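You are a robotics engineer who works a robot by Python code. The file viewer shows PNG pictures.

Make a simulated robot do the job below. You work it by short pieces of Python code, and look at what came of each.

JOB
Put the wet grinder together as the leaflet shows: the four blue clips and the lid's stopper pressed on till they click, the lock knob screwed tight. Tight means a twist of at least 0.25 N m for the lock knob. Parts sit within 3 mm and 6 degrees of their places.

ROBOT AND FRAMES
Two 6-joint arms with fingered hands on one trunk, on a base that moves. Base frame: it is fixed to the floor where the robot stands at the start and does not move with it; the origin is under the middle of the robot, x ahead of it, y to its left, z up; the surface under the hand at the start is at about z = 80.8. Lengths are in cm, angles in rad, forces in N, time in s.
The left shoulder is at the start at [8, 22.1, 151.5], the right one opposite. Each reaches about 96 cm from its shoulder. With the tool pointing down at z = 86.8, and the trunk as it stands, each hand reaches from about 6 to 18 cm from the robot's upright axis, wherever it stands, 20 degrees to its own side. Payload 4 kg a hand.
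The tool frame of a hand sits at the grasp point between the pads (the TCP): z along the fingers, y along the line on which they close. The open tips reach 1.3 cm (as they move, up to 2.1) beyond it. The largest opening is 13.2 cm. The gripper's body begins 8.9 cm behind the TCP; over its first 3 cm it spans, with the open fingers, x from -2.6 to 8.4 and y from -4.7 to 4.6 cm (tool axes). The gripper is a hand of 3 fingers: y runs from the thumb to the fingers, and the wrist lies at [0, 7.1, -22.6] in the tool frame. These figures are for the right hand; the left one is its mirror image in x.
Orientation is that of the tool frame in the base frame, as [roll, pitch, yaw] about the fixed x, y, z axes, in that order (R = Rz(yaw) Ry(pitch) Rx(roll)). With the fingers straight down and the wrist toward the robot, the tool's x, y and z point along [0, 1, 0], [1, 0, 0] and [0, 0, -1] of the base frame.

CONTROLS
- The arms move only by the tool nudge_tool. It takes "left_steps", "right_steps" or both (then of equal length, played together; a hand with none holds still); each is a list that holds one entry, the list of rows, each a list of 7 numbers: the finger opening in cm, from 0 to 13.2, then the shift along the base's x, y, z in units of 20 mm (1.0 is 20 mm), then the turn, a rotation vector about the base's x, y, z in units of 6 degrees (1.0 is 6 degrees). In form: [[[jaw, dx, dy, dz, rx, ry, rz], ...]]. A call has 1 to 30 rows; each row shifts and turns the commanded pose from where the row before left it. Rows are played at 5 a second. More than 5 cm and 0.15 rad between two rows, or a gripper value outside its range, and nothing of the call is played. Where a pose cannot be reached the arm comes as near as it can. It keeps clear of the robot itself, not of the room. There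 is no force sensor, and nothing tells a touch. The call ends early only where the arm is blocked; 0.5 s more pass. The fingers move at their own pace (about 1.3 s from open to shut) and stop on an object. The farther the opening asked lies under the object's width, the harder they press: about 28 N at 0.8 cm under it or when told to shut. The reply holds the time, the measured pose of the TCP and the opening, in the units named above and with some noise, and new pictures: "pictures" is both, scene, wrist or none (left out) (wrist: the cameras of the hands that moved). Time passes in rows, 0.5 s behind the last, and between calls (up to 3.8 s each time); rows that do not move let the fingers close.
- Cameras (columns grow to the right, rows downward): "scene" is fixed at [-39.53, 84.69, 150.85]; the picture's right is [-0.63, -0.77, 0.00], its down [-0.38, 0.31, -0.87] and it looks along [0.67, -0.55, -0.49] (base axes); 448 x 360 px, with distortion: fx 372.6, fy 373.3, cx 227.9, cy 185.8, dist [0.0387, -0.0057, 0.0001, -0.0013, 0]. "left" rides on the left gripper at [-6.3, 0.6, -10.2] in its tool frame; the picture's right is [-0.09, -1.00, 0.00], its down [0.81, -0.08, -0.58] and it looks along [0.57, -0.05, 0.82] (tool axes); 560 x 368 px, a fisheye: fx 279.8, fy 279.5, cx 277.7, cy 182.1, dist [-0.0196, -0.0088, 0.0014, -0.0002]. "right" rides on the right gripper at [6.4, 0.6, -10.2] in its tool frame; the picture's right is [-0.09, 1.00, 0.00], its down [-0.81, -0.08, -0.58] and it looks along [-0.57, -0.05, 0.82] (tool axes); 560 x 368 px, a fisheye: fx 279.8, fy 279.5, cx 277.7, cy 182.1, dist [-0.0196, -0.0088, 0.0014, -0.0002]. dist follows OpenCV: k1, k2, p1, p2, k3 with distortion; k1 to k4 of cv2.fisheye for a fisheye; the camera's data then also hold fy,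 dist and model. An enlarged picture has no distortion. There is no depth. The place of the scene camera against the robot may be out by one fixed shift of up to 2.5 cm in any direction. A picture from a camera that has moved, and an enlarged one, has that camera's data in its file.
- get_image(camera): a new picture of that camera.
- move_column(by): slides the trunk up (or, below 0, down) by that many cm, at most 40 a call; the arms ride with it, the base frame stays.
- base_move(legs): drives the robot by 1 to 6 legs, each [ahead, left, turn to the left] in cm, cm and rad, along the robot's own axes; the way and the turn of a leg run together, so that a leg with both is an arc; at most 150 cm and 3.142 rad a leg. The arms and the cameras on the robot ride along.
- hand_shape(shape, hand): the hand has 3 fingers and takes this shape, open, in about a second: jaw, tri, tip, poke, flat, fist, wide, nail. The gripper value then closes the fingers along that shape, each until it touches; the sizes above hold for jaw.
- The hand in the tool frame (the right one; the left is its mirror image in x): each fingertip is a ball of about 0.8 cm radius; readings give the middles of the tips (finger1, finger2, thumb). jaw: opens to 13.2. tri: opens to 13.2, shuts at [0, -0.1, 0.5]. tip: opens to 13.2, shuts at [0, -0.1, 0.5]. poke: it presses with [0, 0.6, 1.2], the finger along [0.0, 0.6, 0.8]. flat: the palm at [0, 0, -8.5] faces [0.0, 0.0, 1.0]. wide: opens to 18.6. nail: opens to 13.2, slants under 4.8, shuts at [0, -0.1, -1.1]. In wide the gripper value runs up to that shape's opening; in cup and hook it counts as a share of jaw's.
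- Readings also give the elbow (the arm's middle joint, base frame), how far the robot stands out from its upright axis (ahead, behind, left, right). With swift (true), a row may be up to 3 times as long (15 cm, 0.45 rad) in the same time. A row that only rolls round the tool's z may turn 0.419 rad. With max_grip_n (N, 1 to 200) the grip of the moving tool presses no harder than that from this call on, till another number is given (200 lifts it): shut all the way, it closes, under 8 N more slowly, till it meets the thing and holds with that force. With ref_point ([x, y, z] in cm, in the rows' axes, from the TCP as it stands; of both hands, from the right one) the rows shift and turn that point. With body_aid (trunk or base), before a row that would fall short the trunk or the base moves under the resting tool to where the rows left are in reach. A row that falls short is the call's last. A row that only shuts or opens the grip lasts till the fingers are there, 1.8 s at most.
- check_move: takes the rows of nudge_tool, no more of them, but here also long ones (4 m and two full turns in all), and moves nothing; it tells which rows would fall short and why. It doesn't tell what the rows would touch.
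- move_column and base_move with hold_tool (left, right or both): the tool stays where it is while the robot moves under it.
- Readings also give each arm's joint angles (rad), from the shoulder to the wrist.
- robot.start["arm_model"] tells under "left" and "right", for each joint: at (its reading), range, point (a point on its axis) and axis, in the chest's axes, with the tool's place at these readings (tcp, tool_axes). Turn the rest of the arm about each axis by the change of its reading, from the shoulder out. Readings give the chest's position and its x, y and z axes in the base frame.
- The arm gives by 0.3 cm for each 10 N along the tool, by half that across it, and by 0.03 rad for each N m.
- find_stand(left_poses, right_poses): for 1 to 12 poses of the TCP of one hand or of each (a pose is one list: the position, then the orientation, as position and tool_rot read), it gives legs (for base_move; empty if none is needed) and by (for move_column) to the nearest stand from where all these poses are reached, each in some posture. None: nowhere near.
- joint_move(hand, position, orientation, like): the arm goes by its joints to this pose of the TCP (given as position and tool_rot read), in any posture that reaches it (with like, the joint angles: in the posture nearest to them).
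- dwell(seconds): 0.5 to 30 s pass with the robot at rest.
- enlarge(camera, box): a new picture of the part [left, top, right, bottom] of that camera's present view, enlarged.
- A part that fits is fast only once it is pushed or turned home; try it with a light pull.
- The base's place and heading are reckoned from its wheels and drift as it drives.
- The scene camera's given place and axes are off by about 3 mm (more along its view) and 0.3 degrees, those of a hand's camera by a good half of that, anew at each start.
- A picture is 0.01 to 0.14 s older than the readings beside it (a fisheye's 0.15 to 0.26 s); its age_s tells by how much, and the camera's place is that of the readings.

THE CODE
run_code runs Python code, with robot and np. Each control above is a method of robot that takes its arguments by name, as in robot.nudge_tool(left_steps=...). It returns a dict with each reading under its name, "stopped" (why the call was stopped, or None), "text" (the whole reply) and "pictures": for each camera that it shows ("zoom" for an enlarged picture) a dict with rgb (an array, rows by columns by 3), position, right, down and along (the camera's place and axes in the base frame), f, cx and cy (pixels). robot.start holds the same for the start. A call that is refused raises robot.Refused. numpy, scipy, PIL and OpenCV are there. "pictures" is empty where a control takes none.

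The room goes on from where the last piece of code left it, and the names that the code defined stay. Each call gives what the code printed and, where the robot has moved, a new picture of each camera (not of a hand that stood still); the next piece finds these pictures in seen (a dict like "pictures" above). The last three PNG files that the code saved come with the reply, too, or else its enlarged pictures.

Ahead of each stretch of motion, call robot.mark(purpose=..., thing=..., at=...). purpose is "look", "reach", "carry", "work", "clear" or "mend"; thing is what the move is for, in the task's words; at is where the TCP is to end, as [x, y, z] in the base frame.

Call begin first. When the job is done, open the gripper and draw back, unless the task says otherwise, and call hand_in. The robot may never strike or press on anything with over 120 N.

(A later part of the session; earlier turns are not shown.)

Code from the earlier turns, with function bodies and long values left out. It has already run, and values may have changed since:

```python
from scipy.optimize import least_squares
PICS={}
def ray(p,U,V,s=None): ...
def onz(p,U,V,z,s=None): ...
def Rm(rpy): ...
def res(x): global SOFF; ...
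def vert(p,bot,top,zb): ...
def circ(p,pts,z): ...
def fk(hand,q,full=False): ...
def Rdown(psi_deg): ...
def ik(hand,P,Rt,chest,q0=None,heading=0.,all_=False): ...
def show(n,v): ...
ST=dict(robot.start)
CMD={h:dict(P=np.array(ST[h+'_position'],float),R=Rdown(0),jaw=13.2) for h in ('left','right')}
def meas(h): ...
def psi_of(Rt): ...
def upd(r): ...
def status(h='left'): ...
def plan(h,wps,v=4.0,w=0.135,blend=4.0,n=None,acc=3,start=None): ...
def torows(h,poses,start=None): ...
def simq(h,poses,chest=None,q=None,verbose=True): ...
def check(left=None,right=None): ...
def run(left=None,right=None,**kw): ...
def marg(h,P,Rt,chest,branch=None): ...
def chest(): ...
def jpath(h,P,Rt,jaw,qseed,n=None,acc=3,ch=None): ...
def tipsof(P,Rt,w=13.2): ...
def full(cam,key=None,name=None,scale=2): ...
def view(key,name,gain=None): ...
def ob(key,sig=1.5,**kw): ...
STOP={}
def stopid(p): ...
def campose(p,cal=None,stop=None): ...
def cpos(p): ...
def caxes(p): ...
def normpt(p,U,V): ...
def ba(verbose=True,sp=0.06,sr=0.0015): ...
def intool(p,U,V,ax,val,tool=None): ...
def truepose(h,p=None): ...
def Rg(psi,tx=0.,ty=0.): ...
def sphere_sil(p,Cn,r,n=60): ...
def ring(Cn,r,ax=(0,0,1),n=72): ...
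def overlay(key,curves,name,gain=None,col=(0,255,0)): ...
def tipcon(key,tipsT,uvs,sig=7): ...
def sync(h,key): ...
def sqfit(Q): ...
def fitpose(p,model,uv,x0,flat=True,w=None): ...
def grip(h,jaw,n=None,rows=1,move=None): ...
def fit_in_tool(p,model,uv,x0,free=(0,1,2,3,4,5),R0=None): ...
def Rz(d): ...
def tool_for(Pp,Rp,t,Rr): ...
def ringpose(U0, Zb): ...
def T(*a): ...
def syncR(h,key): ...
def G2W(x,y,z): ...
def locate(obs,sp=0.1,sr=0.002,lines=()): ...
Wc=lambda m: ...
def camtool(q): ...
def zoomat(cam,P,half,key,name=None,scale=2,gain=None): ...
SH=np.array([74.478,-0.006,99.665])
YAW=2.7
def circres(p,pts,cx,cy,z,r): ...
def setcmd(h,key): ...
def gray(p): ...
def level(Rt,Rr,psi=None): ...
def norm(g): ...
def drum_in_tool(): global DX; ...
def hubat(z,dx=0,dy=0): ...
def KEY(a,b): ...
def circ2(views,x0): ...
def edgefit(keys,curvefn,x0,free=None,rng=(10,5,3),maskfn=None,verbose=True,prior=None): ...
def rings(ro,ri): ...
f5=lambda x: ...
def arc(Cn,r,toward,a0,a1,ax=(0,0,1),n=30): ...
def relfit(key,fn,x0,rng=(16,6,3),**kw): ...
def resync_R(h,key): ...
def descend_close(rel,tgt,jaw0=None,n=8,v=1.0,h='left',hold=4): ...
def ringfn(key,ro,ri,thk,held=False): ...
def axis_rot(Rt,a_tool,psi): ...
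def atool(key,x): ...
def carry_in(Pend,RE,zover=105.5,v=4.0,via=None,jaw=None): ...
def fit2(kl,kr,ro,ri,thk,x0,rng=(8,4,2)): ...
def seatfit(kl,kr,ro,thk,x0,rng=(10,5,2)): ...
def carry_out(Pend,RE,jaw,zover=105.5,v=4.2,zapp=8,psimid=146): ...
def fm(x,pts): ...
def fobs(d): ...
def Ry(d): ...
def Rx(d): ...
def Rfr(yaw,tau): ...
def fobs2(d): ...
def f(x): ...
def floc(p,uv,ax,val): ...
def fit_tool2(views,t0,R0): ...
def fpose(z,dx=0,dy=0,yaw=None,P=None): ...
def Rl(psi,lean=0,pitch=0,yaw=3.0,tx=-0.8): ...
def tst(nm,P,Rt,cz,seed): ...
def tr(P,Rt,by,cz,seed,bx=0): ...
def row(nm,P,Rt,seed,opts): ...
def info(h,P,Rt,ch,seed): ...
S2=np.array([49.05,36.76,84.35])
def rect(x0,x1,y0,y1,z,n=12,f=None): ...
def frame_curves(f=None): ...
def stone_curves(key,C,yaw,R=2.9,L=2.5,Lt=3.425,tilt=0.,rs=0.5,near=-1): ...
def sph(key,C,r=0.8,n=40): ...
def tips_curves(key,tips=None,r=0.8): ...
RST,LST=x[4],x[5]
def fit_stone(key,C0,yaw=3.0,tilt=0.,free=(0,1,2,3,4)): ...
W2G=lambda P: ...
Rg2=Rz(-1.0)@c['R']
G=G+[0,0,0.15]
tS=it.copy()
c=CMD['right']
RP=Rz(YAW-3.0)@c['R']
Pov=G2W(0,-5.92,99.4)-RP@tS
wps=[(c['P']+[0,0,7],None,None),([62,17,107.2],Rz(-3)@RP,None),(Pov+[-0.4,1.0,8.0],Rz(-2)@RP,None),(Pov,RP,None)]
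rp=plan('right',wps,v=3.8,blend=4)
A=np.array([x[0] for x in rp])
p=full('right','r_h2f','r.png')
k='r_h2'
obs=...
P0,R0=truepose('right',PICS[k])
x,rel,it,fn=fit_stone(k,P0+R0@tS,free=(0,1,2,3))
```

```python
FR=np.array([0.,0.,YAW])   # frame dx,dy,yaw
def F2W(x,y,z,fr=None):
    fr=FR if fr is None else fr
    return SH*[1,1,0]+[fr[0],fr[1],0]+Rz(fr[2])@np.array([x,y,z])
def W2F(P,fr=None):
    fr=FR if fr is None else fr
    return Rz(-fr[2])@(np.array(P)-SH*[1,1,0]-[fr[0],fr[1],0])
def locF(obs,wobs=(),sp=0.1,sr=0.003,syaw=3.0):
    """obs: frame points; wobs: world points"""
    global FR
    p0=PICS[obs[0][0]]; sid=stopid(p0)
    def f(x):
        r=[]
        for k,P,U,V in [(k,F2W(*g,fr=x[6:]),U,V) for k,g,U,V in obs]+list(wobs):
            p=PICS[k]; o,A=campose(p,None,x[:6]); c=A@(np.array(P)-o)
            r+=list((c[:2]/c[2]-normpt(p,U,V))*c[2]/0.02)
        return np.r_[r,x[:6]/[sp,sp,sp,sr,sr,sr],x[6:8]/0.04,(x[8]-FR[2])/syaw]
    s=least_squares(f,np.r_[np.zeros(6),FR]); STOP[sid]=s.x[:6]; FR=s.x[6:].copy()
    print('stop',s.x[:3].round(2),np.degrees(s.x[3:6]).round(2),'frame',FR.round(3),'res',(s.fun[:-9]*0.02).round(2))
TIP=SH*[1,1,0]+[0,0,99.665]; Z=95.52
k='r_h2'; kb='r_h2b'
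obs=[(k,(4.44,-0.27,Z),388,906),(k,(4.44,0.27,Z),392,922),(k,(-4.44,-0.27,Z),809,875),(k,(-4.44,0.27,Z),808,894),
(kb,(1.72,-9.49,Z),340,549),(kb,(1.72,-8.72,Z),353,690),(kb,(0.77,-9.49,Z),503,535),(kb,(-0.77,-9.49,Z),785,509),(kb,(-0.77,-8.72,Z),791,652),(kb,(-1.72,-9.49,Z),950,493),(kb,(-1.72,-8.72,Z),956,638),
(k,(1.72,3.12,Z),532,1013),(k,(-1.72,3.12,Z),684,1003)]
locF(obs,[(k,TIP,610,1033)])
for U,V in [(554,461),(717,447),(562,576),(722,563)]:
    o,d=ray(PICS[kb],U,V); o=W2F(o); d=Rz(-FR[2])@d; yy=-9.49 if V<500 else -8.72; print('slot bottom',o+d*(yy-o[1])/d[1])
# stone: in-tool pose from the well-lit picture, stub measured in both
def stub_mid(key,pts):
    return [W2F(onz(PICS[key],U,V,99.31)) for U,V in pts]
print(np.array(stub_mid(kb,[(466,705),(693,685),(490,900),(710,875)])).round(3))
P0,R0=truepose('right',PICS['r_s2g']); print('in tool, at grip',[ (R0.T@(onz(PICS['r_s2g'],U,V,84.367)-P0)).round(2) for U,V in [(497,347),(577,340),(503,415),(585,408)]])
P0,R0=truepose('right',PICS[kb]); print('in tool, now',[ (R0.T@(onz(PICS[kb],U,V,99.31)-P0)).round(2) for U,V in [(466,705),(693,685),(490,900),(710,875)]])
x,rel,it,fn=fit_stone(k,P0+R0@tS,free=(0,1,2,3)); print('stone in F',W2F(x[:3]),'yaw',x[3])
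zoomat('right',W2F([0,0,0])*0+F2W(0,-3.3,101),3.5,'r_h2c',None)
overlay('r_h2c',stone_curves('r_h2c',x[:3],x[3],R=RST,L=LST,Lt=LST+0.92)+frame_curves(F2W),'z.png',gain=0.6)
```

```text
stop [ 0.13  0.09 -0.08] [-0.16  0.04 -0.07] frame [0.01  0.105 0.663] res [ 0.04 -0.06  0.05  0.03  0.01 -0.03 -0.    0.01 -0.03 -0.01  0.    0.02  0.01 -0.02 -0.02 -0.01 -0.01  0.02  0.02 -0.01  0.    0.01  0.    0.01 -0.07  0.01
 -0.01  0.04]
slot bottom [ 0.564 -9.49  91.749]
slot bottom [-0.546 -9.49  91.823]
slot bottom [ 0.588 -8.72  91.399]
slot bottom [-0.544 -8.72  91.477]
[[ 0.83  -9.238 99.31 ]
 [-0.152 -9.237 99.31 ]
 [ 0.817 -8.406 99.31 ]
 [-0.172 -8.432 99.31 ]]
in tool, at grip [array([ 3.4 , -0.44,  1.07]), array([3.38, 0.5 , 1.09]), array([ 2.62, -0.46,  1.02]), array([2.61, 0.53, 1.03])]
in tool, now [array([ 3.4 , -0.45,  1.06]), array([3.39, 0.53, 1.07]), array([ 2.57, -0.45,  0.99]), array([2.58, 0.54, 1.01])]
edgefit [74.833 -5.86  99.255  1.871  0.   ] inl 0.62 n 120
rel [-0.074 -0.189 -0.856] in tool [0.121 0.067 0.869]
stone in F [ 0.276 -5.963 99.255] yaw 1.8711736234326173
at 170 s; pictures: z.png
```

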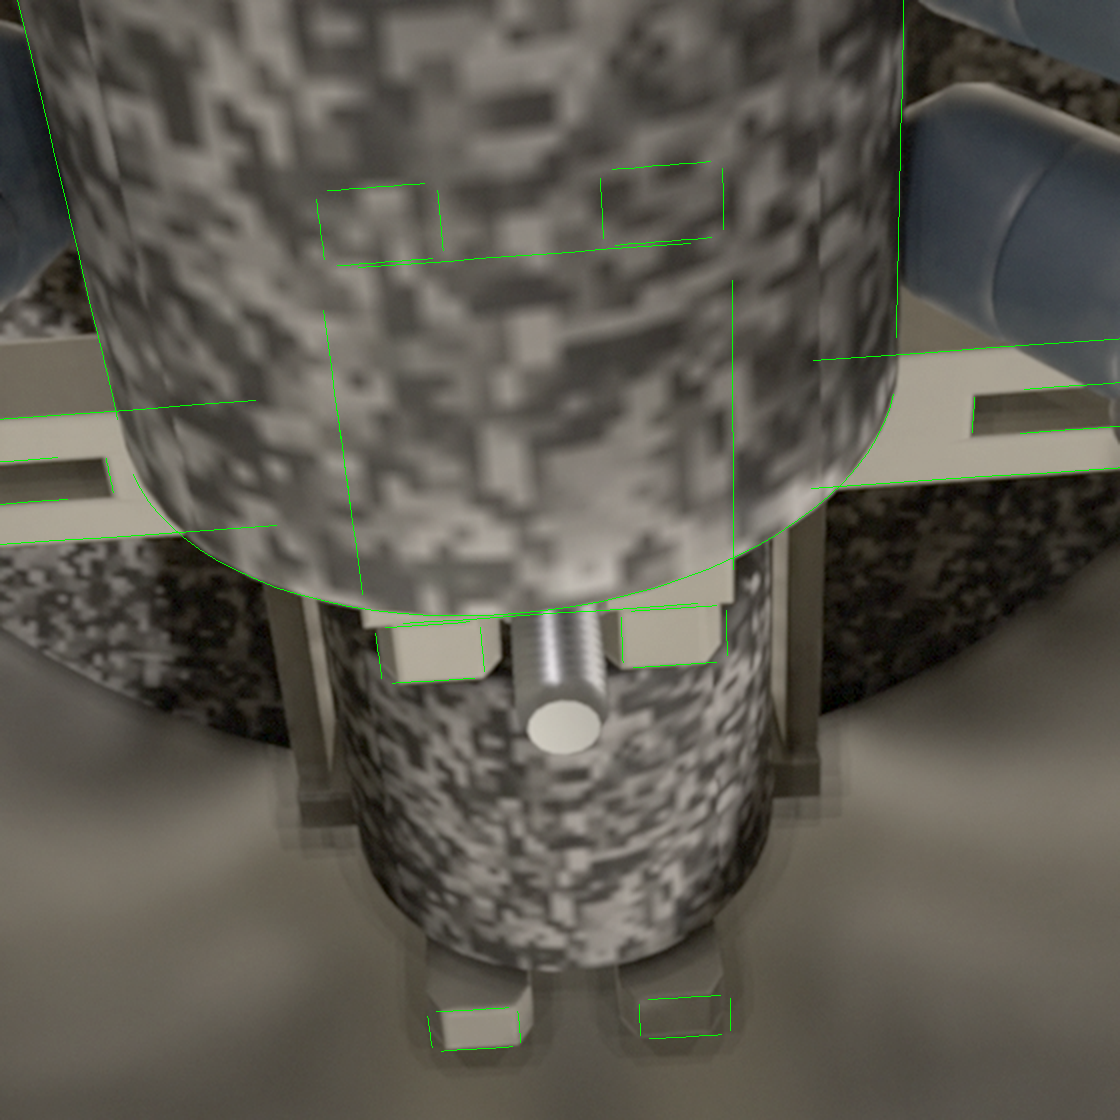

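```python
c=CMD['right']; g=W2F(x[:3]); d=Rz(FR[2])@(np.array([0,-5.92,92.68])-g); print(d)
Rn=Rz(-1.15)@c['R']
wps=[(c['P']+[d[0],d[1],-1.3],Rn,None),(c['P']+d,None,None)]
rp=plan('right',wps,v=0.85,blend=0.5,acc=2); simq('right',rp)
robot.mark(purpose='carry',thing='second stone',at=(c['P']+d).tolist())
r=run(right=rp); print(ST['right_fingertips'])
p=full('right','r_p2f','r.png'); p['tool']=camtool(p)
zoomat('right',F2W(0,-5.5,95.5),6,'r_p2','z.png',gain=0.6)
```

```text
[-0.276  0.039 -6.575]
right rows 9 max ik err 0.00 at 1 
 min [-0.292  0.882  1.231 -0.232 -1.564 -2.975] 
 max [-0.29   0.976  1.247 -0.221 -1.466 -2.938] 
 end [-0.292  0.882  1.231 -0.232 -1.466 -2.938]
right P [74.6  -5.73 93.54] err [ 0.03  -0.026 -0.124] psi -179.2 roterr(deg) [-0.19  0.26  0.34] w 5.2 q [-0.29   0.873  1.26  -0.227 -1.482 -2.95 ] t 172.4 stopped None
[[1.15, 3.45, 0.57], [-1.16, 3.41, 0.46], [0.08, -3.41, 0.28]]
at 173 s; pictures: scene, right, r.png, z.png
```

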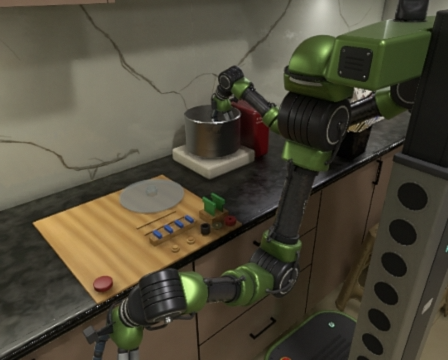

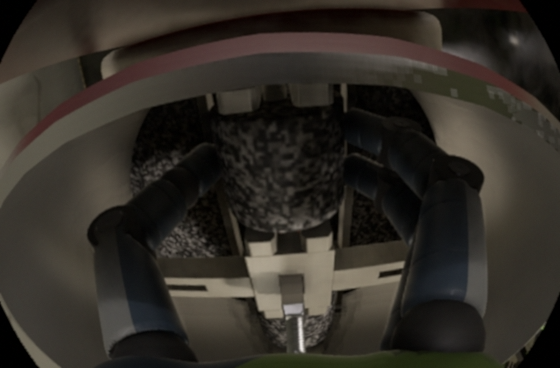

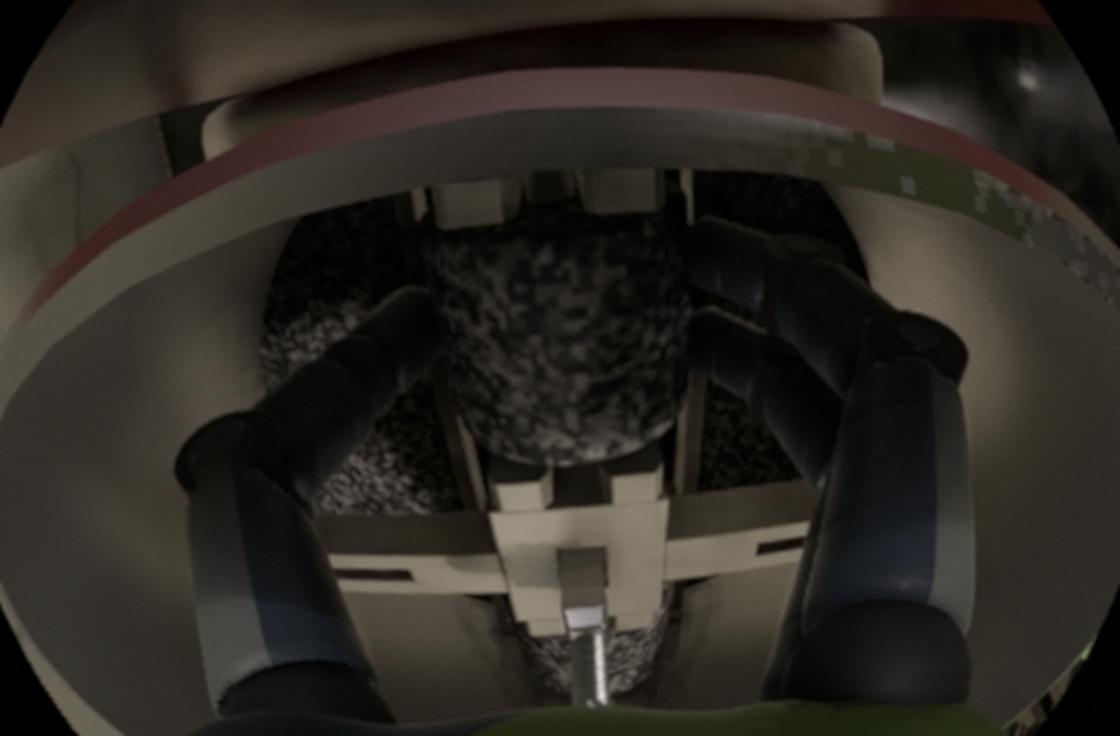

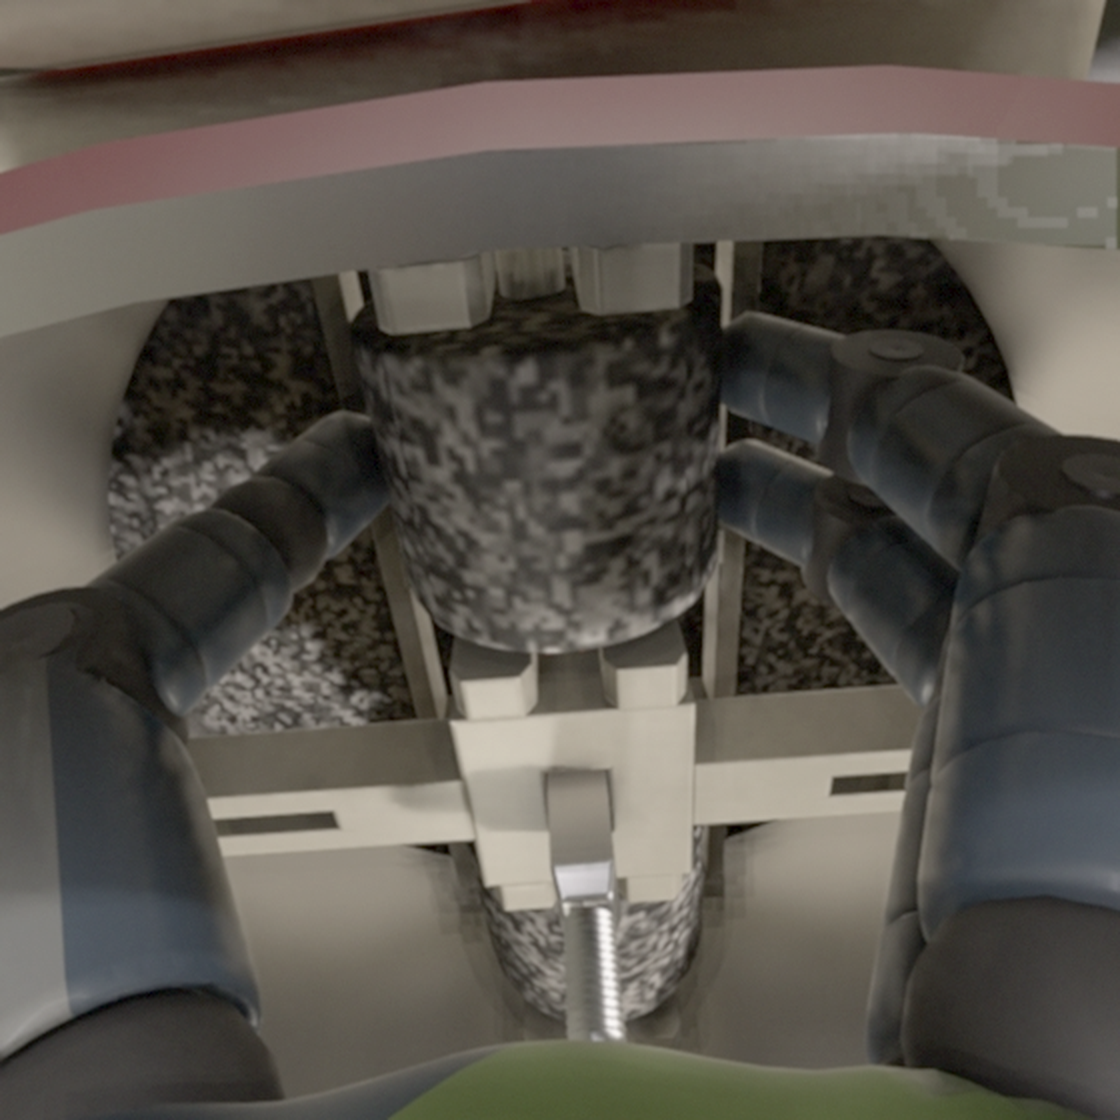

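```python
c=CMD['right']
top=c['P']+[-2.0,3.5,13.0]
wps=[(c['P']+[0,0.3,7],None,None),(top,Rl(180,-2,0,yaw=1),None)]
rp=[(c['P'],c['R'],7.0)]*2+plan('right',wps,v=3.6,blend=4,start=dict(c,jaw=7.0),acc=2); simq('right',rp)
robot.mark(purpose='clear',thing='second stone',at=top.tolist())
r=run(right=rp)
zoomat('right',F2W(0,0,95.5),12,'r_st','z.png',gain=0.6)
robot.mark(purpose='reach',thing='first blue clip',at=[41.3,45.6,84.7])
r=upd(robot.hand_shape(shape='tip',hand='right')); print(r['text'][:1200]); CMD['right']['jaw']=13.2
p=full('right','r_tipf','r.png')
```

```text
right rows 7 max ik err 0.00 at 3 
 min [-0.319  0.882  1.231 -0.232 -1.7   -2.954] 
 max [-0.292  1.054  1.313 -0.165 -1.466 -2.907] 
 end [-0.319  1.054  1.313 -0.165 -1.7   -2.907]
right P [ 72.61  -2.21 106.72] err [ 0.04  -0.006  0.056] psi -179.0 roterr(deg) [-0.11  0.03  0.02] w 6.9 q [-0.316  1.047  1.344 -0.162 -1.717 -2.913] t 175.3 stopped None
clock: 176.2
left_position: [10.98, 74.59, 80.42]
left_tool_rot: [3.109, 0.483, -1.563]
left_gripper_width: 7.93
left_shape: jaw
left_fingertips: [[-1.2, 4.79, 0.52], [1.17, 4.75, 0.4], [-0.04, -5.01, 0.39]]
left_joint angles: [1.655, 0.185, 0.0, 1.925, 0.703, -1.655, 1.553]
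left_elbow: [7.27, 32.56, 86.47]
right_position: [72.59, -2.23, 106.72]
right_tool_rot: [3.125, 0.037, -1.552]
right_gripper_width: 13.19
right_shape: tip
right_fingertips: [[1.21, 7.39, 0.65], [-1.17, 7.22, 0.62], [0.03, -7.51, 0.47]]
right_joint angles: [-0.314, 1.047, 0.0, 1.344, -0.161, -1.717, -2.913]
right_elbow: [40.76, -11.65, 107.16]
trunk travel left (down, up): [-47.7, 36.3]
robot x, y, heading: [-0.09, -0.07, 0.001]
stands out: [81.1, 29.0, 77.0, 30.9]
chest position: [0.28, 0.18, 122.52]
chest axes: [[1.0, 0.0, -0.0022], [0.0, 1.0, -0.0016], [0.0022, 0.0016, 1.0]]
at 176 s; pictures: scene, right, z.png, r.png
```

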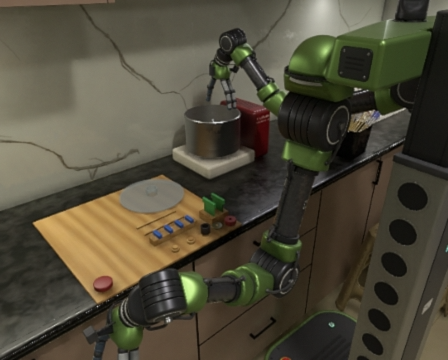

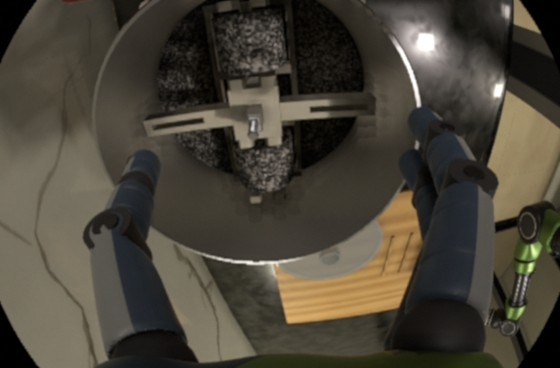

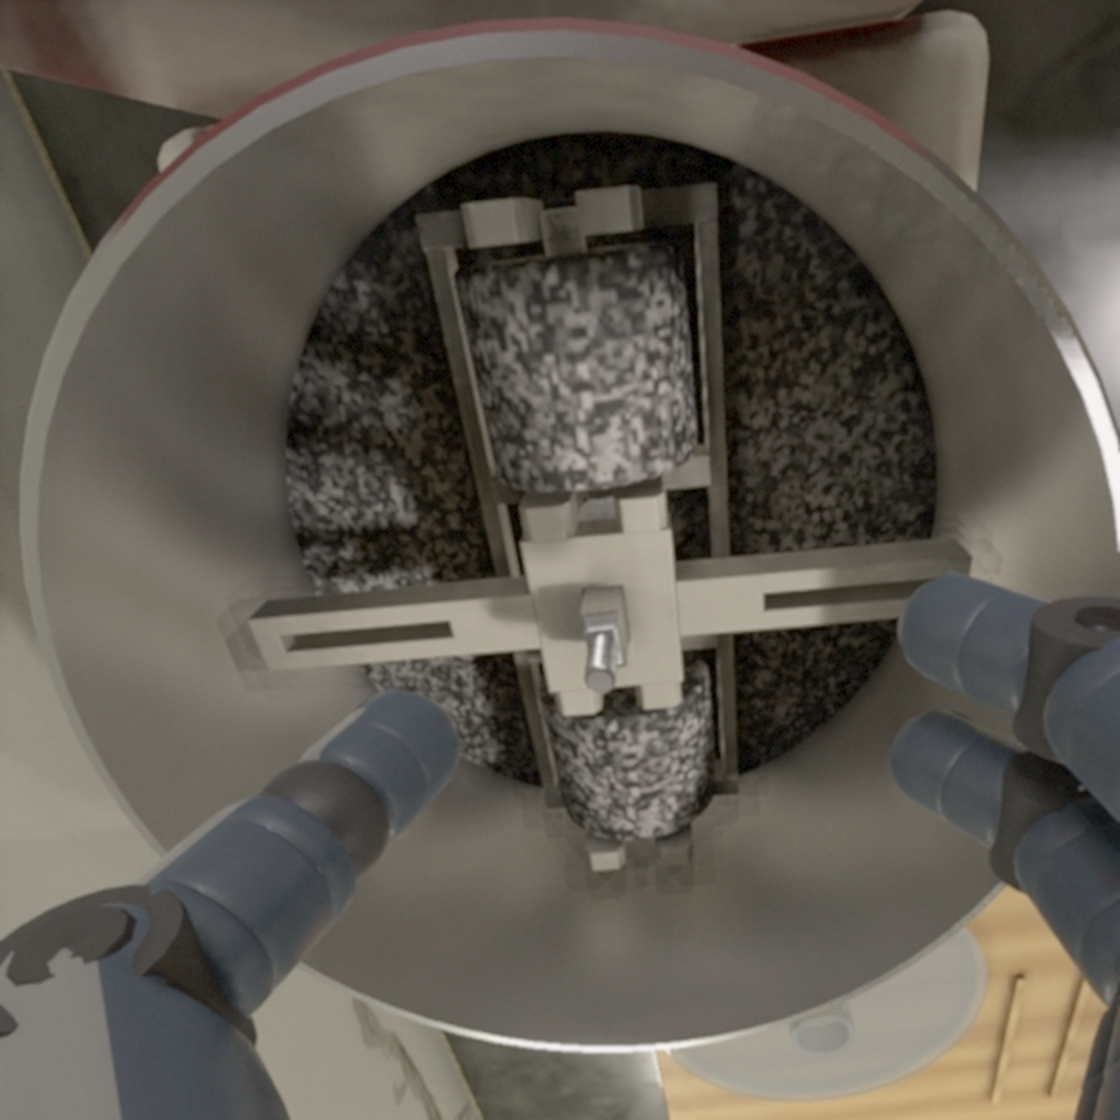

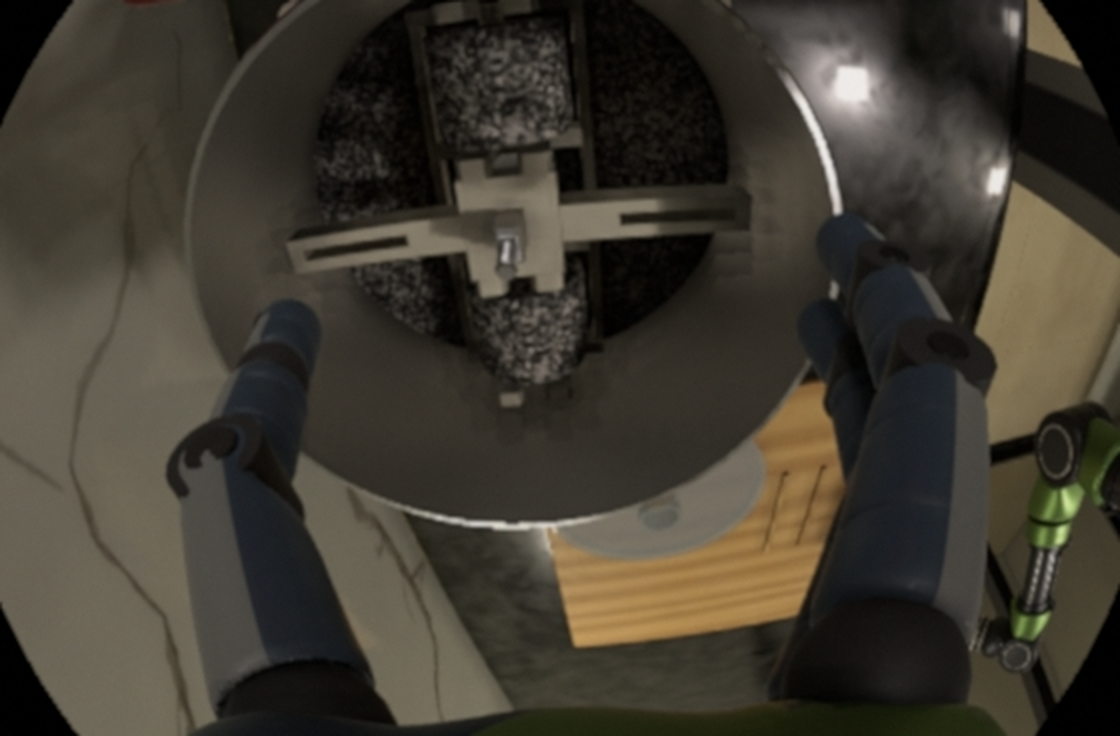

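```python
view('r_cl4_a','a.png',0.8); view('r_cl4_b','b.png',0.8); view('r_cl1_a','c.png',0.8)
def intool(key,U,V,xt):
    p=PICS[key]; P,Rt=truepose(p['cam'],p); o,d=ray(p,U,V); o=Rt.T@(o-P); d=Rt.T@d; return o+d*(xt-o[0])/d[0]
print('f1 distal',intool('r_h1',1060,718,2.05),'f1 mid',intool('r_h1f',918,338,2.1),'th mid',intool('r_h1f',222,440,1.0),'th distal',intool('r_h1',250,950,0.0))
print('f1 distal jaw7',intool('r_s2f',830,250,2.05),'mid',intool('r_s2f',940,345,2.1),intool('r_s2f',205,450,1.0))
print('disc edges',intool('r_h1',975,728,2.0),intool('r_h1f',972,358,2.0),intool('r_h1f',866,330,2.0),intool('r_h1f',177,470,0.9))
```

```text
f1 distal [ 2.05   4.916 -1.164] f1 mid [ 2.1    5.414 -4.503] th mid [ 1.    -5.704 -4.401] th distal [ 0.    -4.179 -1.237]
f1 distal jaw7 [ 2.05   5.329 -1.305] mid [ 2.1    5.709 -4.723] [ 1.    -5.965 -4.653]
disc edges [ 2.     4.084 -1.12 ] [ 2.     6.245 -4.976] [ 2.     4.717 -4.052] [ 0.9   -6.494 -5.052]
at 176 s; pictures: a.png, b.png, c.png
```

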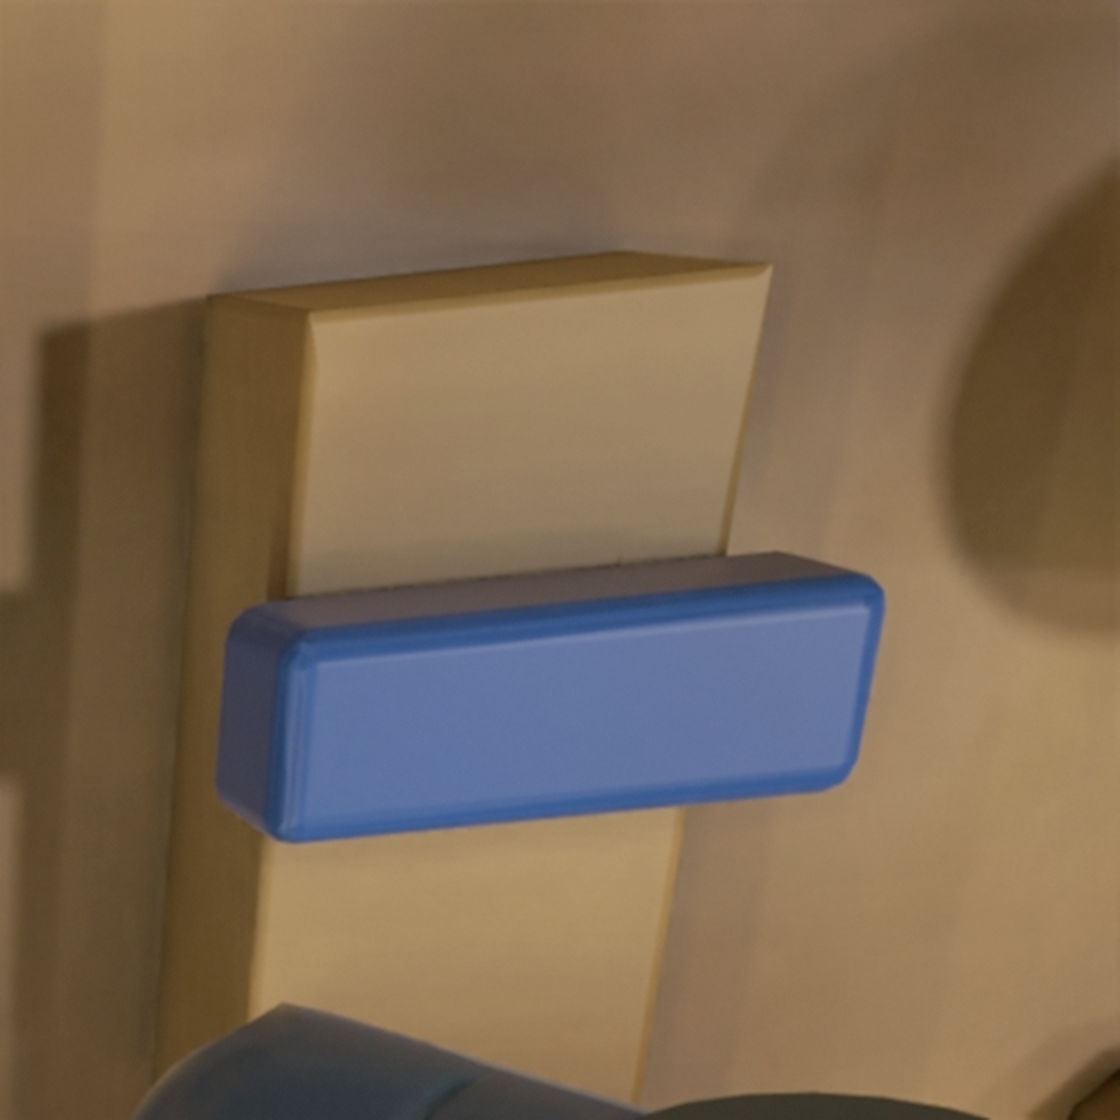

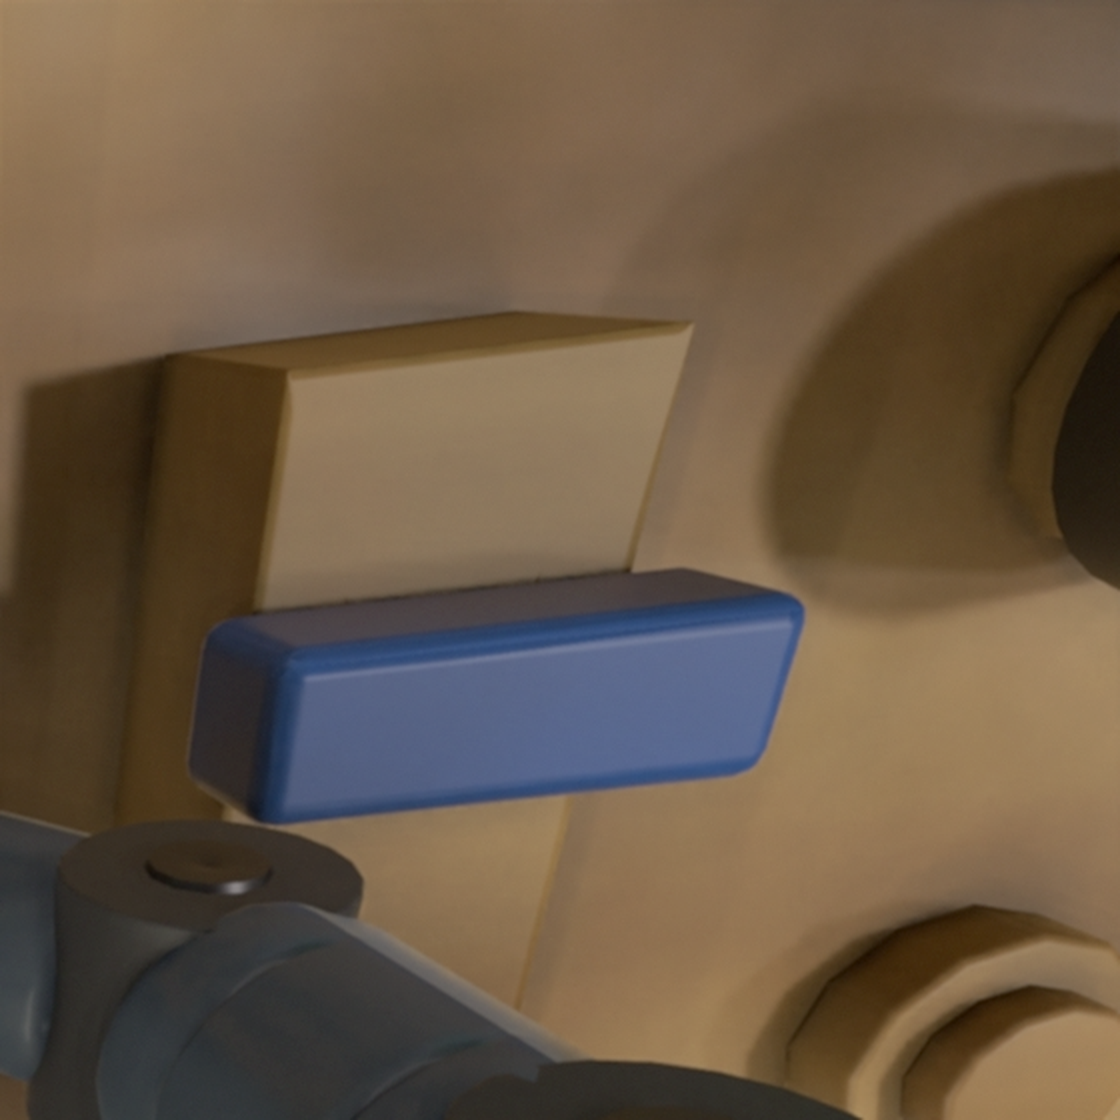

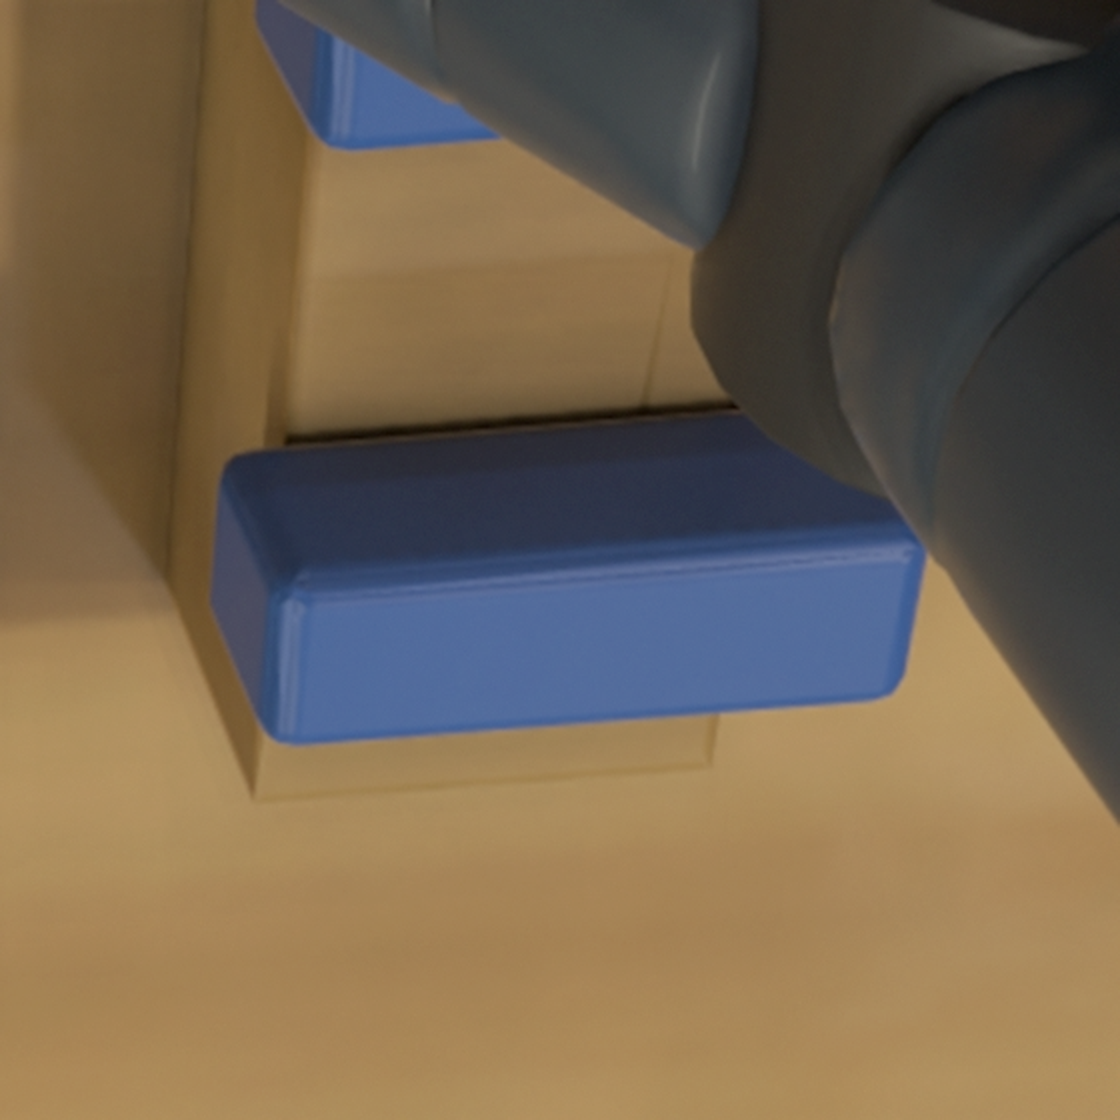

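```python
def above(key,U,V,P):
    o,d=ray(PICS[key],U,V); t=((P-o)[:2]@d[:2])/(d[:2]@d[:2]); return o+t*d
for key,b1,t1,b2,t2 in (('r_cl4_a',(208,296),(312,311),(622,252),(772,263)),('r_cl4_b',(165,355),(288,373),(517,311),(694,322))):
    for b,t in ((b1,t1),(b2,t2)):
        Pb=onz(PICS[key],*b,81.43); print(key,Pb.round(2),above(key,*t,Pb).round(2))
def box_sil(key,C,Rr,hx,hy,hz,rr=0.12,n=14):
    """silhouette of a rounded box, as straight pieces"""
    p=PICS[key]; o=Rr.T@(cpos(p)-C); h=np.array([hx,hy,hz])-rr; cs=[]
    for ax in range(3):
        a,b=[i for i in range(3) if i!=ax]
        for sa in (1,-1):
            for sb in (1,-1):
                va=(o[a]*sa>h[a]+rr); vb=(o[b]*sb>h[b]+rr)
                if va!=vb:
                    m=np.zeros(3); m[a]=sa*h[a]; m[b]=sb*h[b]; v=m-o; e=np.zeros(3); e[ax]=1; nn=np.cross(v,e); nn/=np.linalg.norm(nn)
                    if nn@m<0: nn=-nn
                    cs.append(np.array([C+Rr@(m+nn*rr+e*t) for t in np.linspace(-h[ax]*0.9,h[ax]*0.9,n if ax==0 else n//2)]))
    return cs
for key,y0,x0 in (('r_cl4_a',34.2,41.9),('r_cl4_b',34.2,41.9),('r_cl1_a',45.6,41.2)):
    for top in (84.45,):
        fn=lambda x:box_sil(key,np.array([x[0],x[1],top-x[6]]),Rz(x[3]),x[4],x[5],x[6])
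        x=edgefit([key],fn,[x0,y0,0,3.0,1.7,0.55,0.5],free=[0,1,3,4,5,6],rng=(30,16,8,3))
        overlay(key,fn(x),key+'.png',gain=0.8)
```

```text
r_cl4_a [42.87 32.58 81.43] [42.87 32.57 83.44]
r_cl4_a [40.29 32.45 81.43] [40.29 32.43 83.45]
r_cl4_b [42.84 32.51 81.43] [42.84 32.51 83.44]
r_cl4_b [40.24 32.37 81.43] [40.24 32.37 83.42]
Traceback (most recent call last):
  File "code112", line 22, in <module>
    x=edgefit([key],fn,[x0,y0,0,3.0,1.7,0.55,0.5],free=[0,1,3,4,5,6],rng=(30,16,8,3))
  File "code55", line 24, in edgefit
    s=least_squares(f,x[free],loss='cauchy',f_scale=0.5); x[free]=s.x
  File "code55", line 22, in f
    r=np.concatenate([(((proj(PICS[k],cs[ci],1)-e)*n).sum(1))[ok] for k,ci,ok,e,n in data])
                                      ~~^^^^
IndexError: list index out of range
at 176 s; pictures: none, as the robot has not moved
```

```python
def box_sil(key,C,Rr,hx,hy,hz,rr=0.12,n=14,ref=None):
    p=PICS[key]; o=Rr.T@(cpos(p)-C); h=np.array([hx,hy,hz])-rr; cs=[]
    o0,h0=(o,h+rr) if ref is None else (ref[1].T@(cpos(p)-ref[0]),np.array(ref[2]))
    for ax in range(3):
        a,b=[i for i in range(3) if i!=ax]
        for sa in (1,-1):
            for sb in (1,-1):
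                va=(o0[a]*sa>h0[a]); vb=(o0[b]*sb>h0[b])
                if va!=vb:
                    m=np.zeros(3); m[a]=sa*h[a]; m[b]=sb*h[b]; v=m-o; e=np.zeros(3); e[ax]=1; nn=np.cross(v,e); nn/=np.linalg.norm(nn)
                    if nn@m<0: nn=-nn
                    cs.append(np.array([C+Rr@(m+nn*rr+e*t) for t in np.linspace(-h[ax]*0.9,h[ax]*0.9,n if ax==0 else n//2)]))
    return cs
for key,y0,x0 in (('r_cl4_a',34.2,41.5),('r_cl4_b',34.2,41.5),('r_cl1_a',45.6,40.9)):
    ref=(np.array([x0,y0,83.95]),Rz(3),(1.7,0.55,0.5))
    fn=lambda x:box_sil(key,np.array([x[0],x[1],83.45+x[6]]),Rz(x[3]),x[4],x[5],x[6],ref=ref)
    x=edgefit([key],fn,[x0,y0,0,3.0,1.7,0.55,0.5],free=[0,1,3,4,5,6],rng=(30,16,8,3))
    overlay(key,fn(x),key+'.png',gain=0.8)
```

```text
edgefit [41.469 34.473  0.     3.065  1.688  0.718  0.618] inl 0.91 n 34
edgefit [41.478 34.493  0.     2.898  1.623  0.572  0.686] inl 0.89 n 56
edgefit [40.932 45.669  0.     3.499  1.641  0.243  0.436] inl 0.76 n 45
at 176 s; pictures: r_cl4_a.png, r_cl4_b.png, r_cl1_a.png
```

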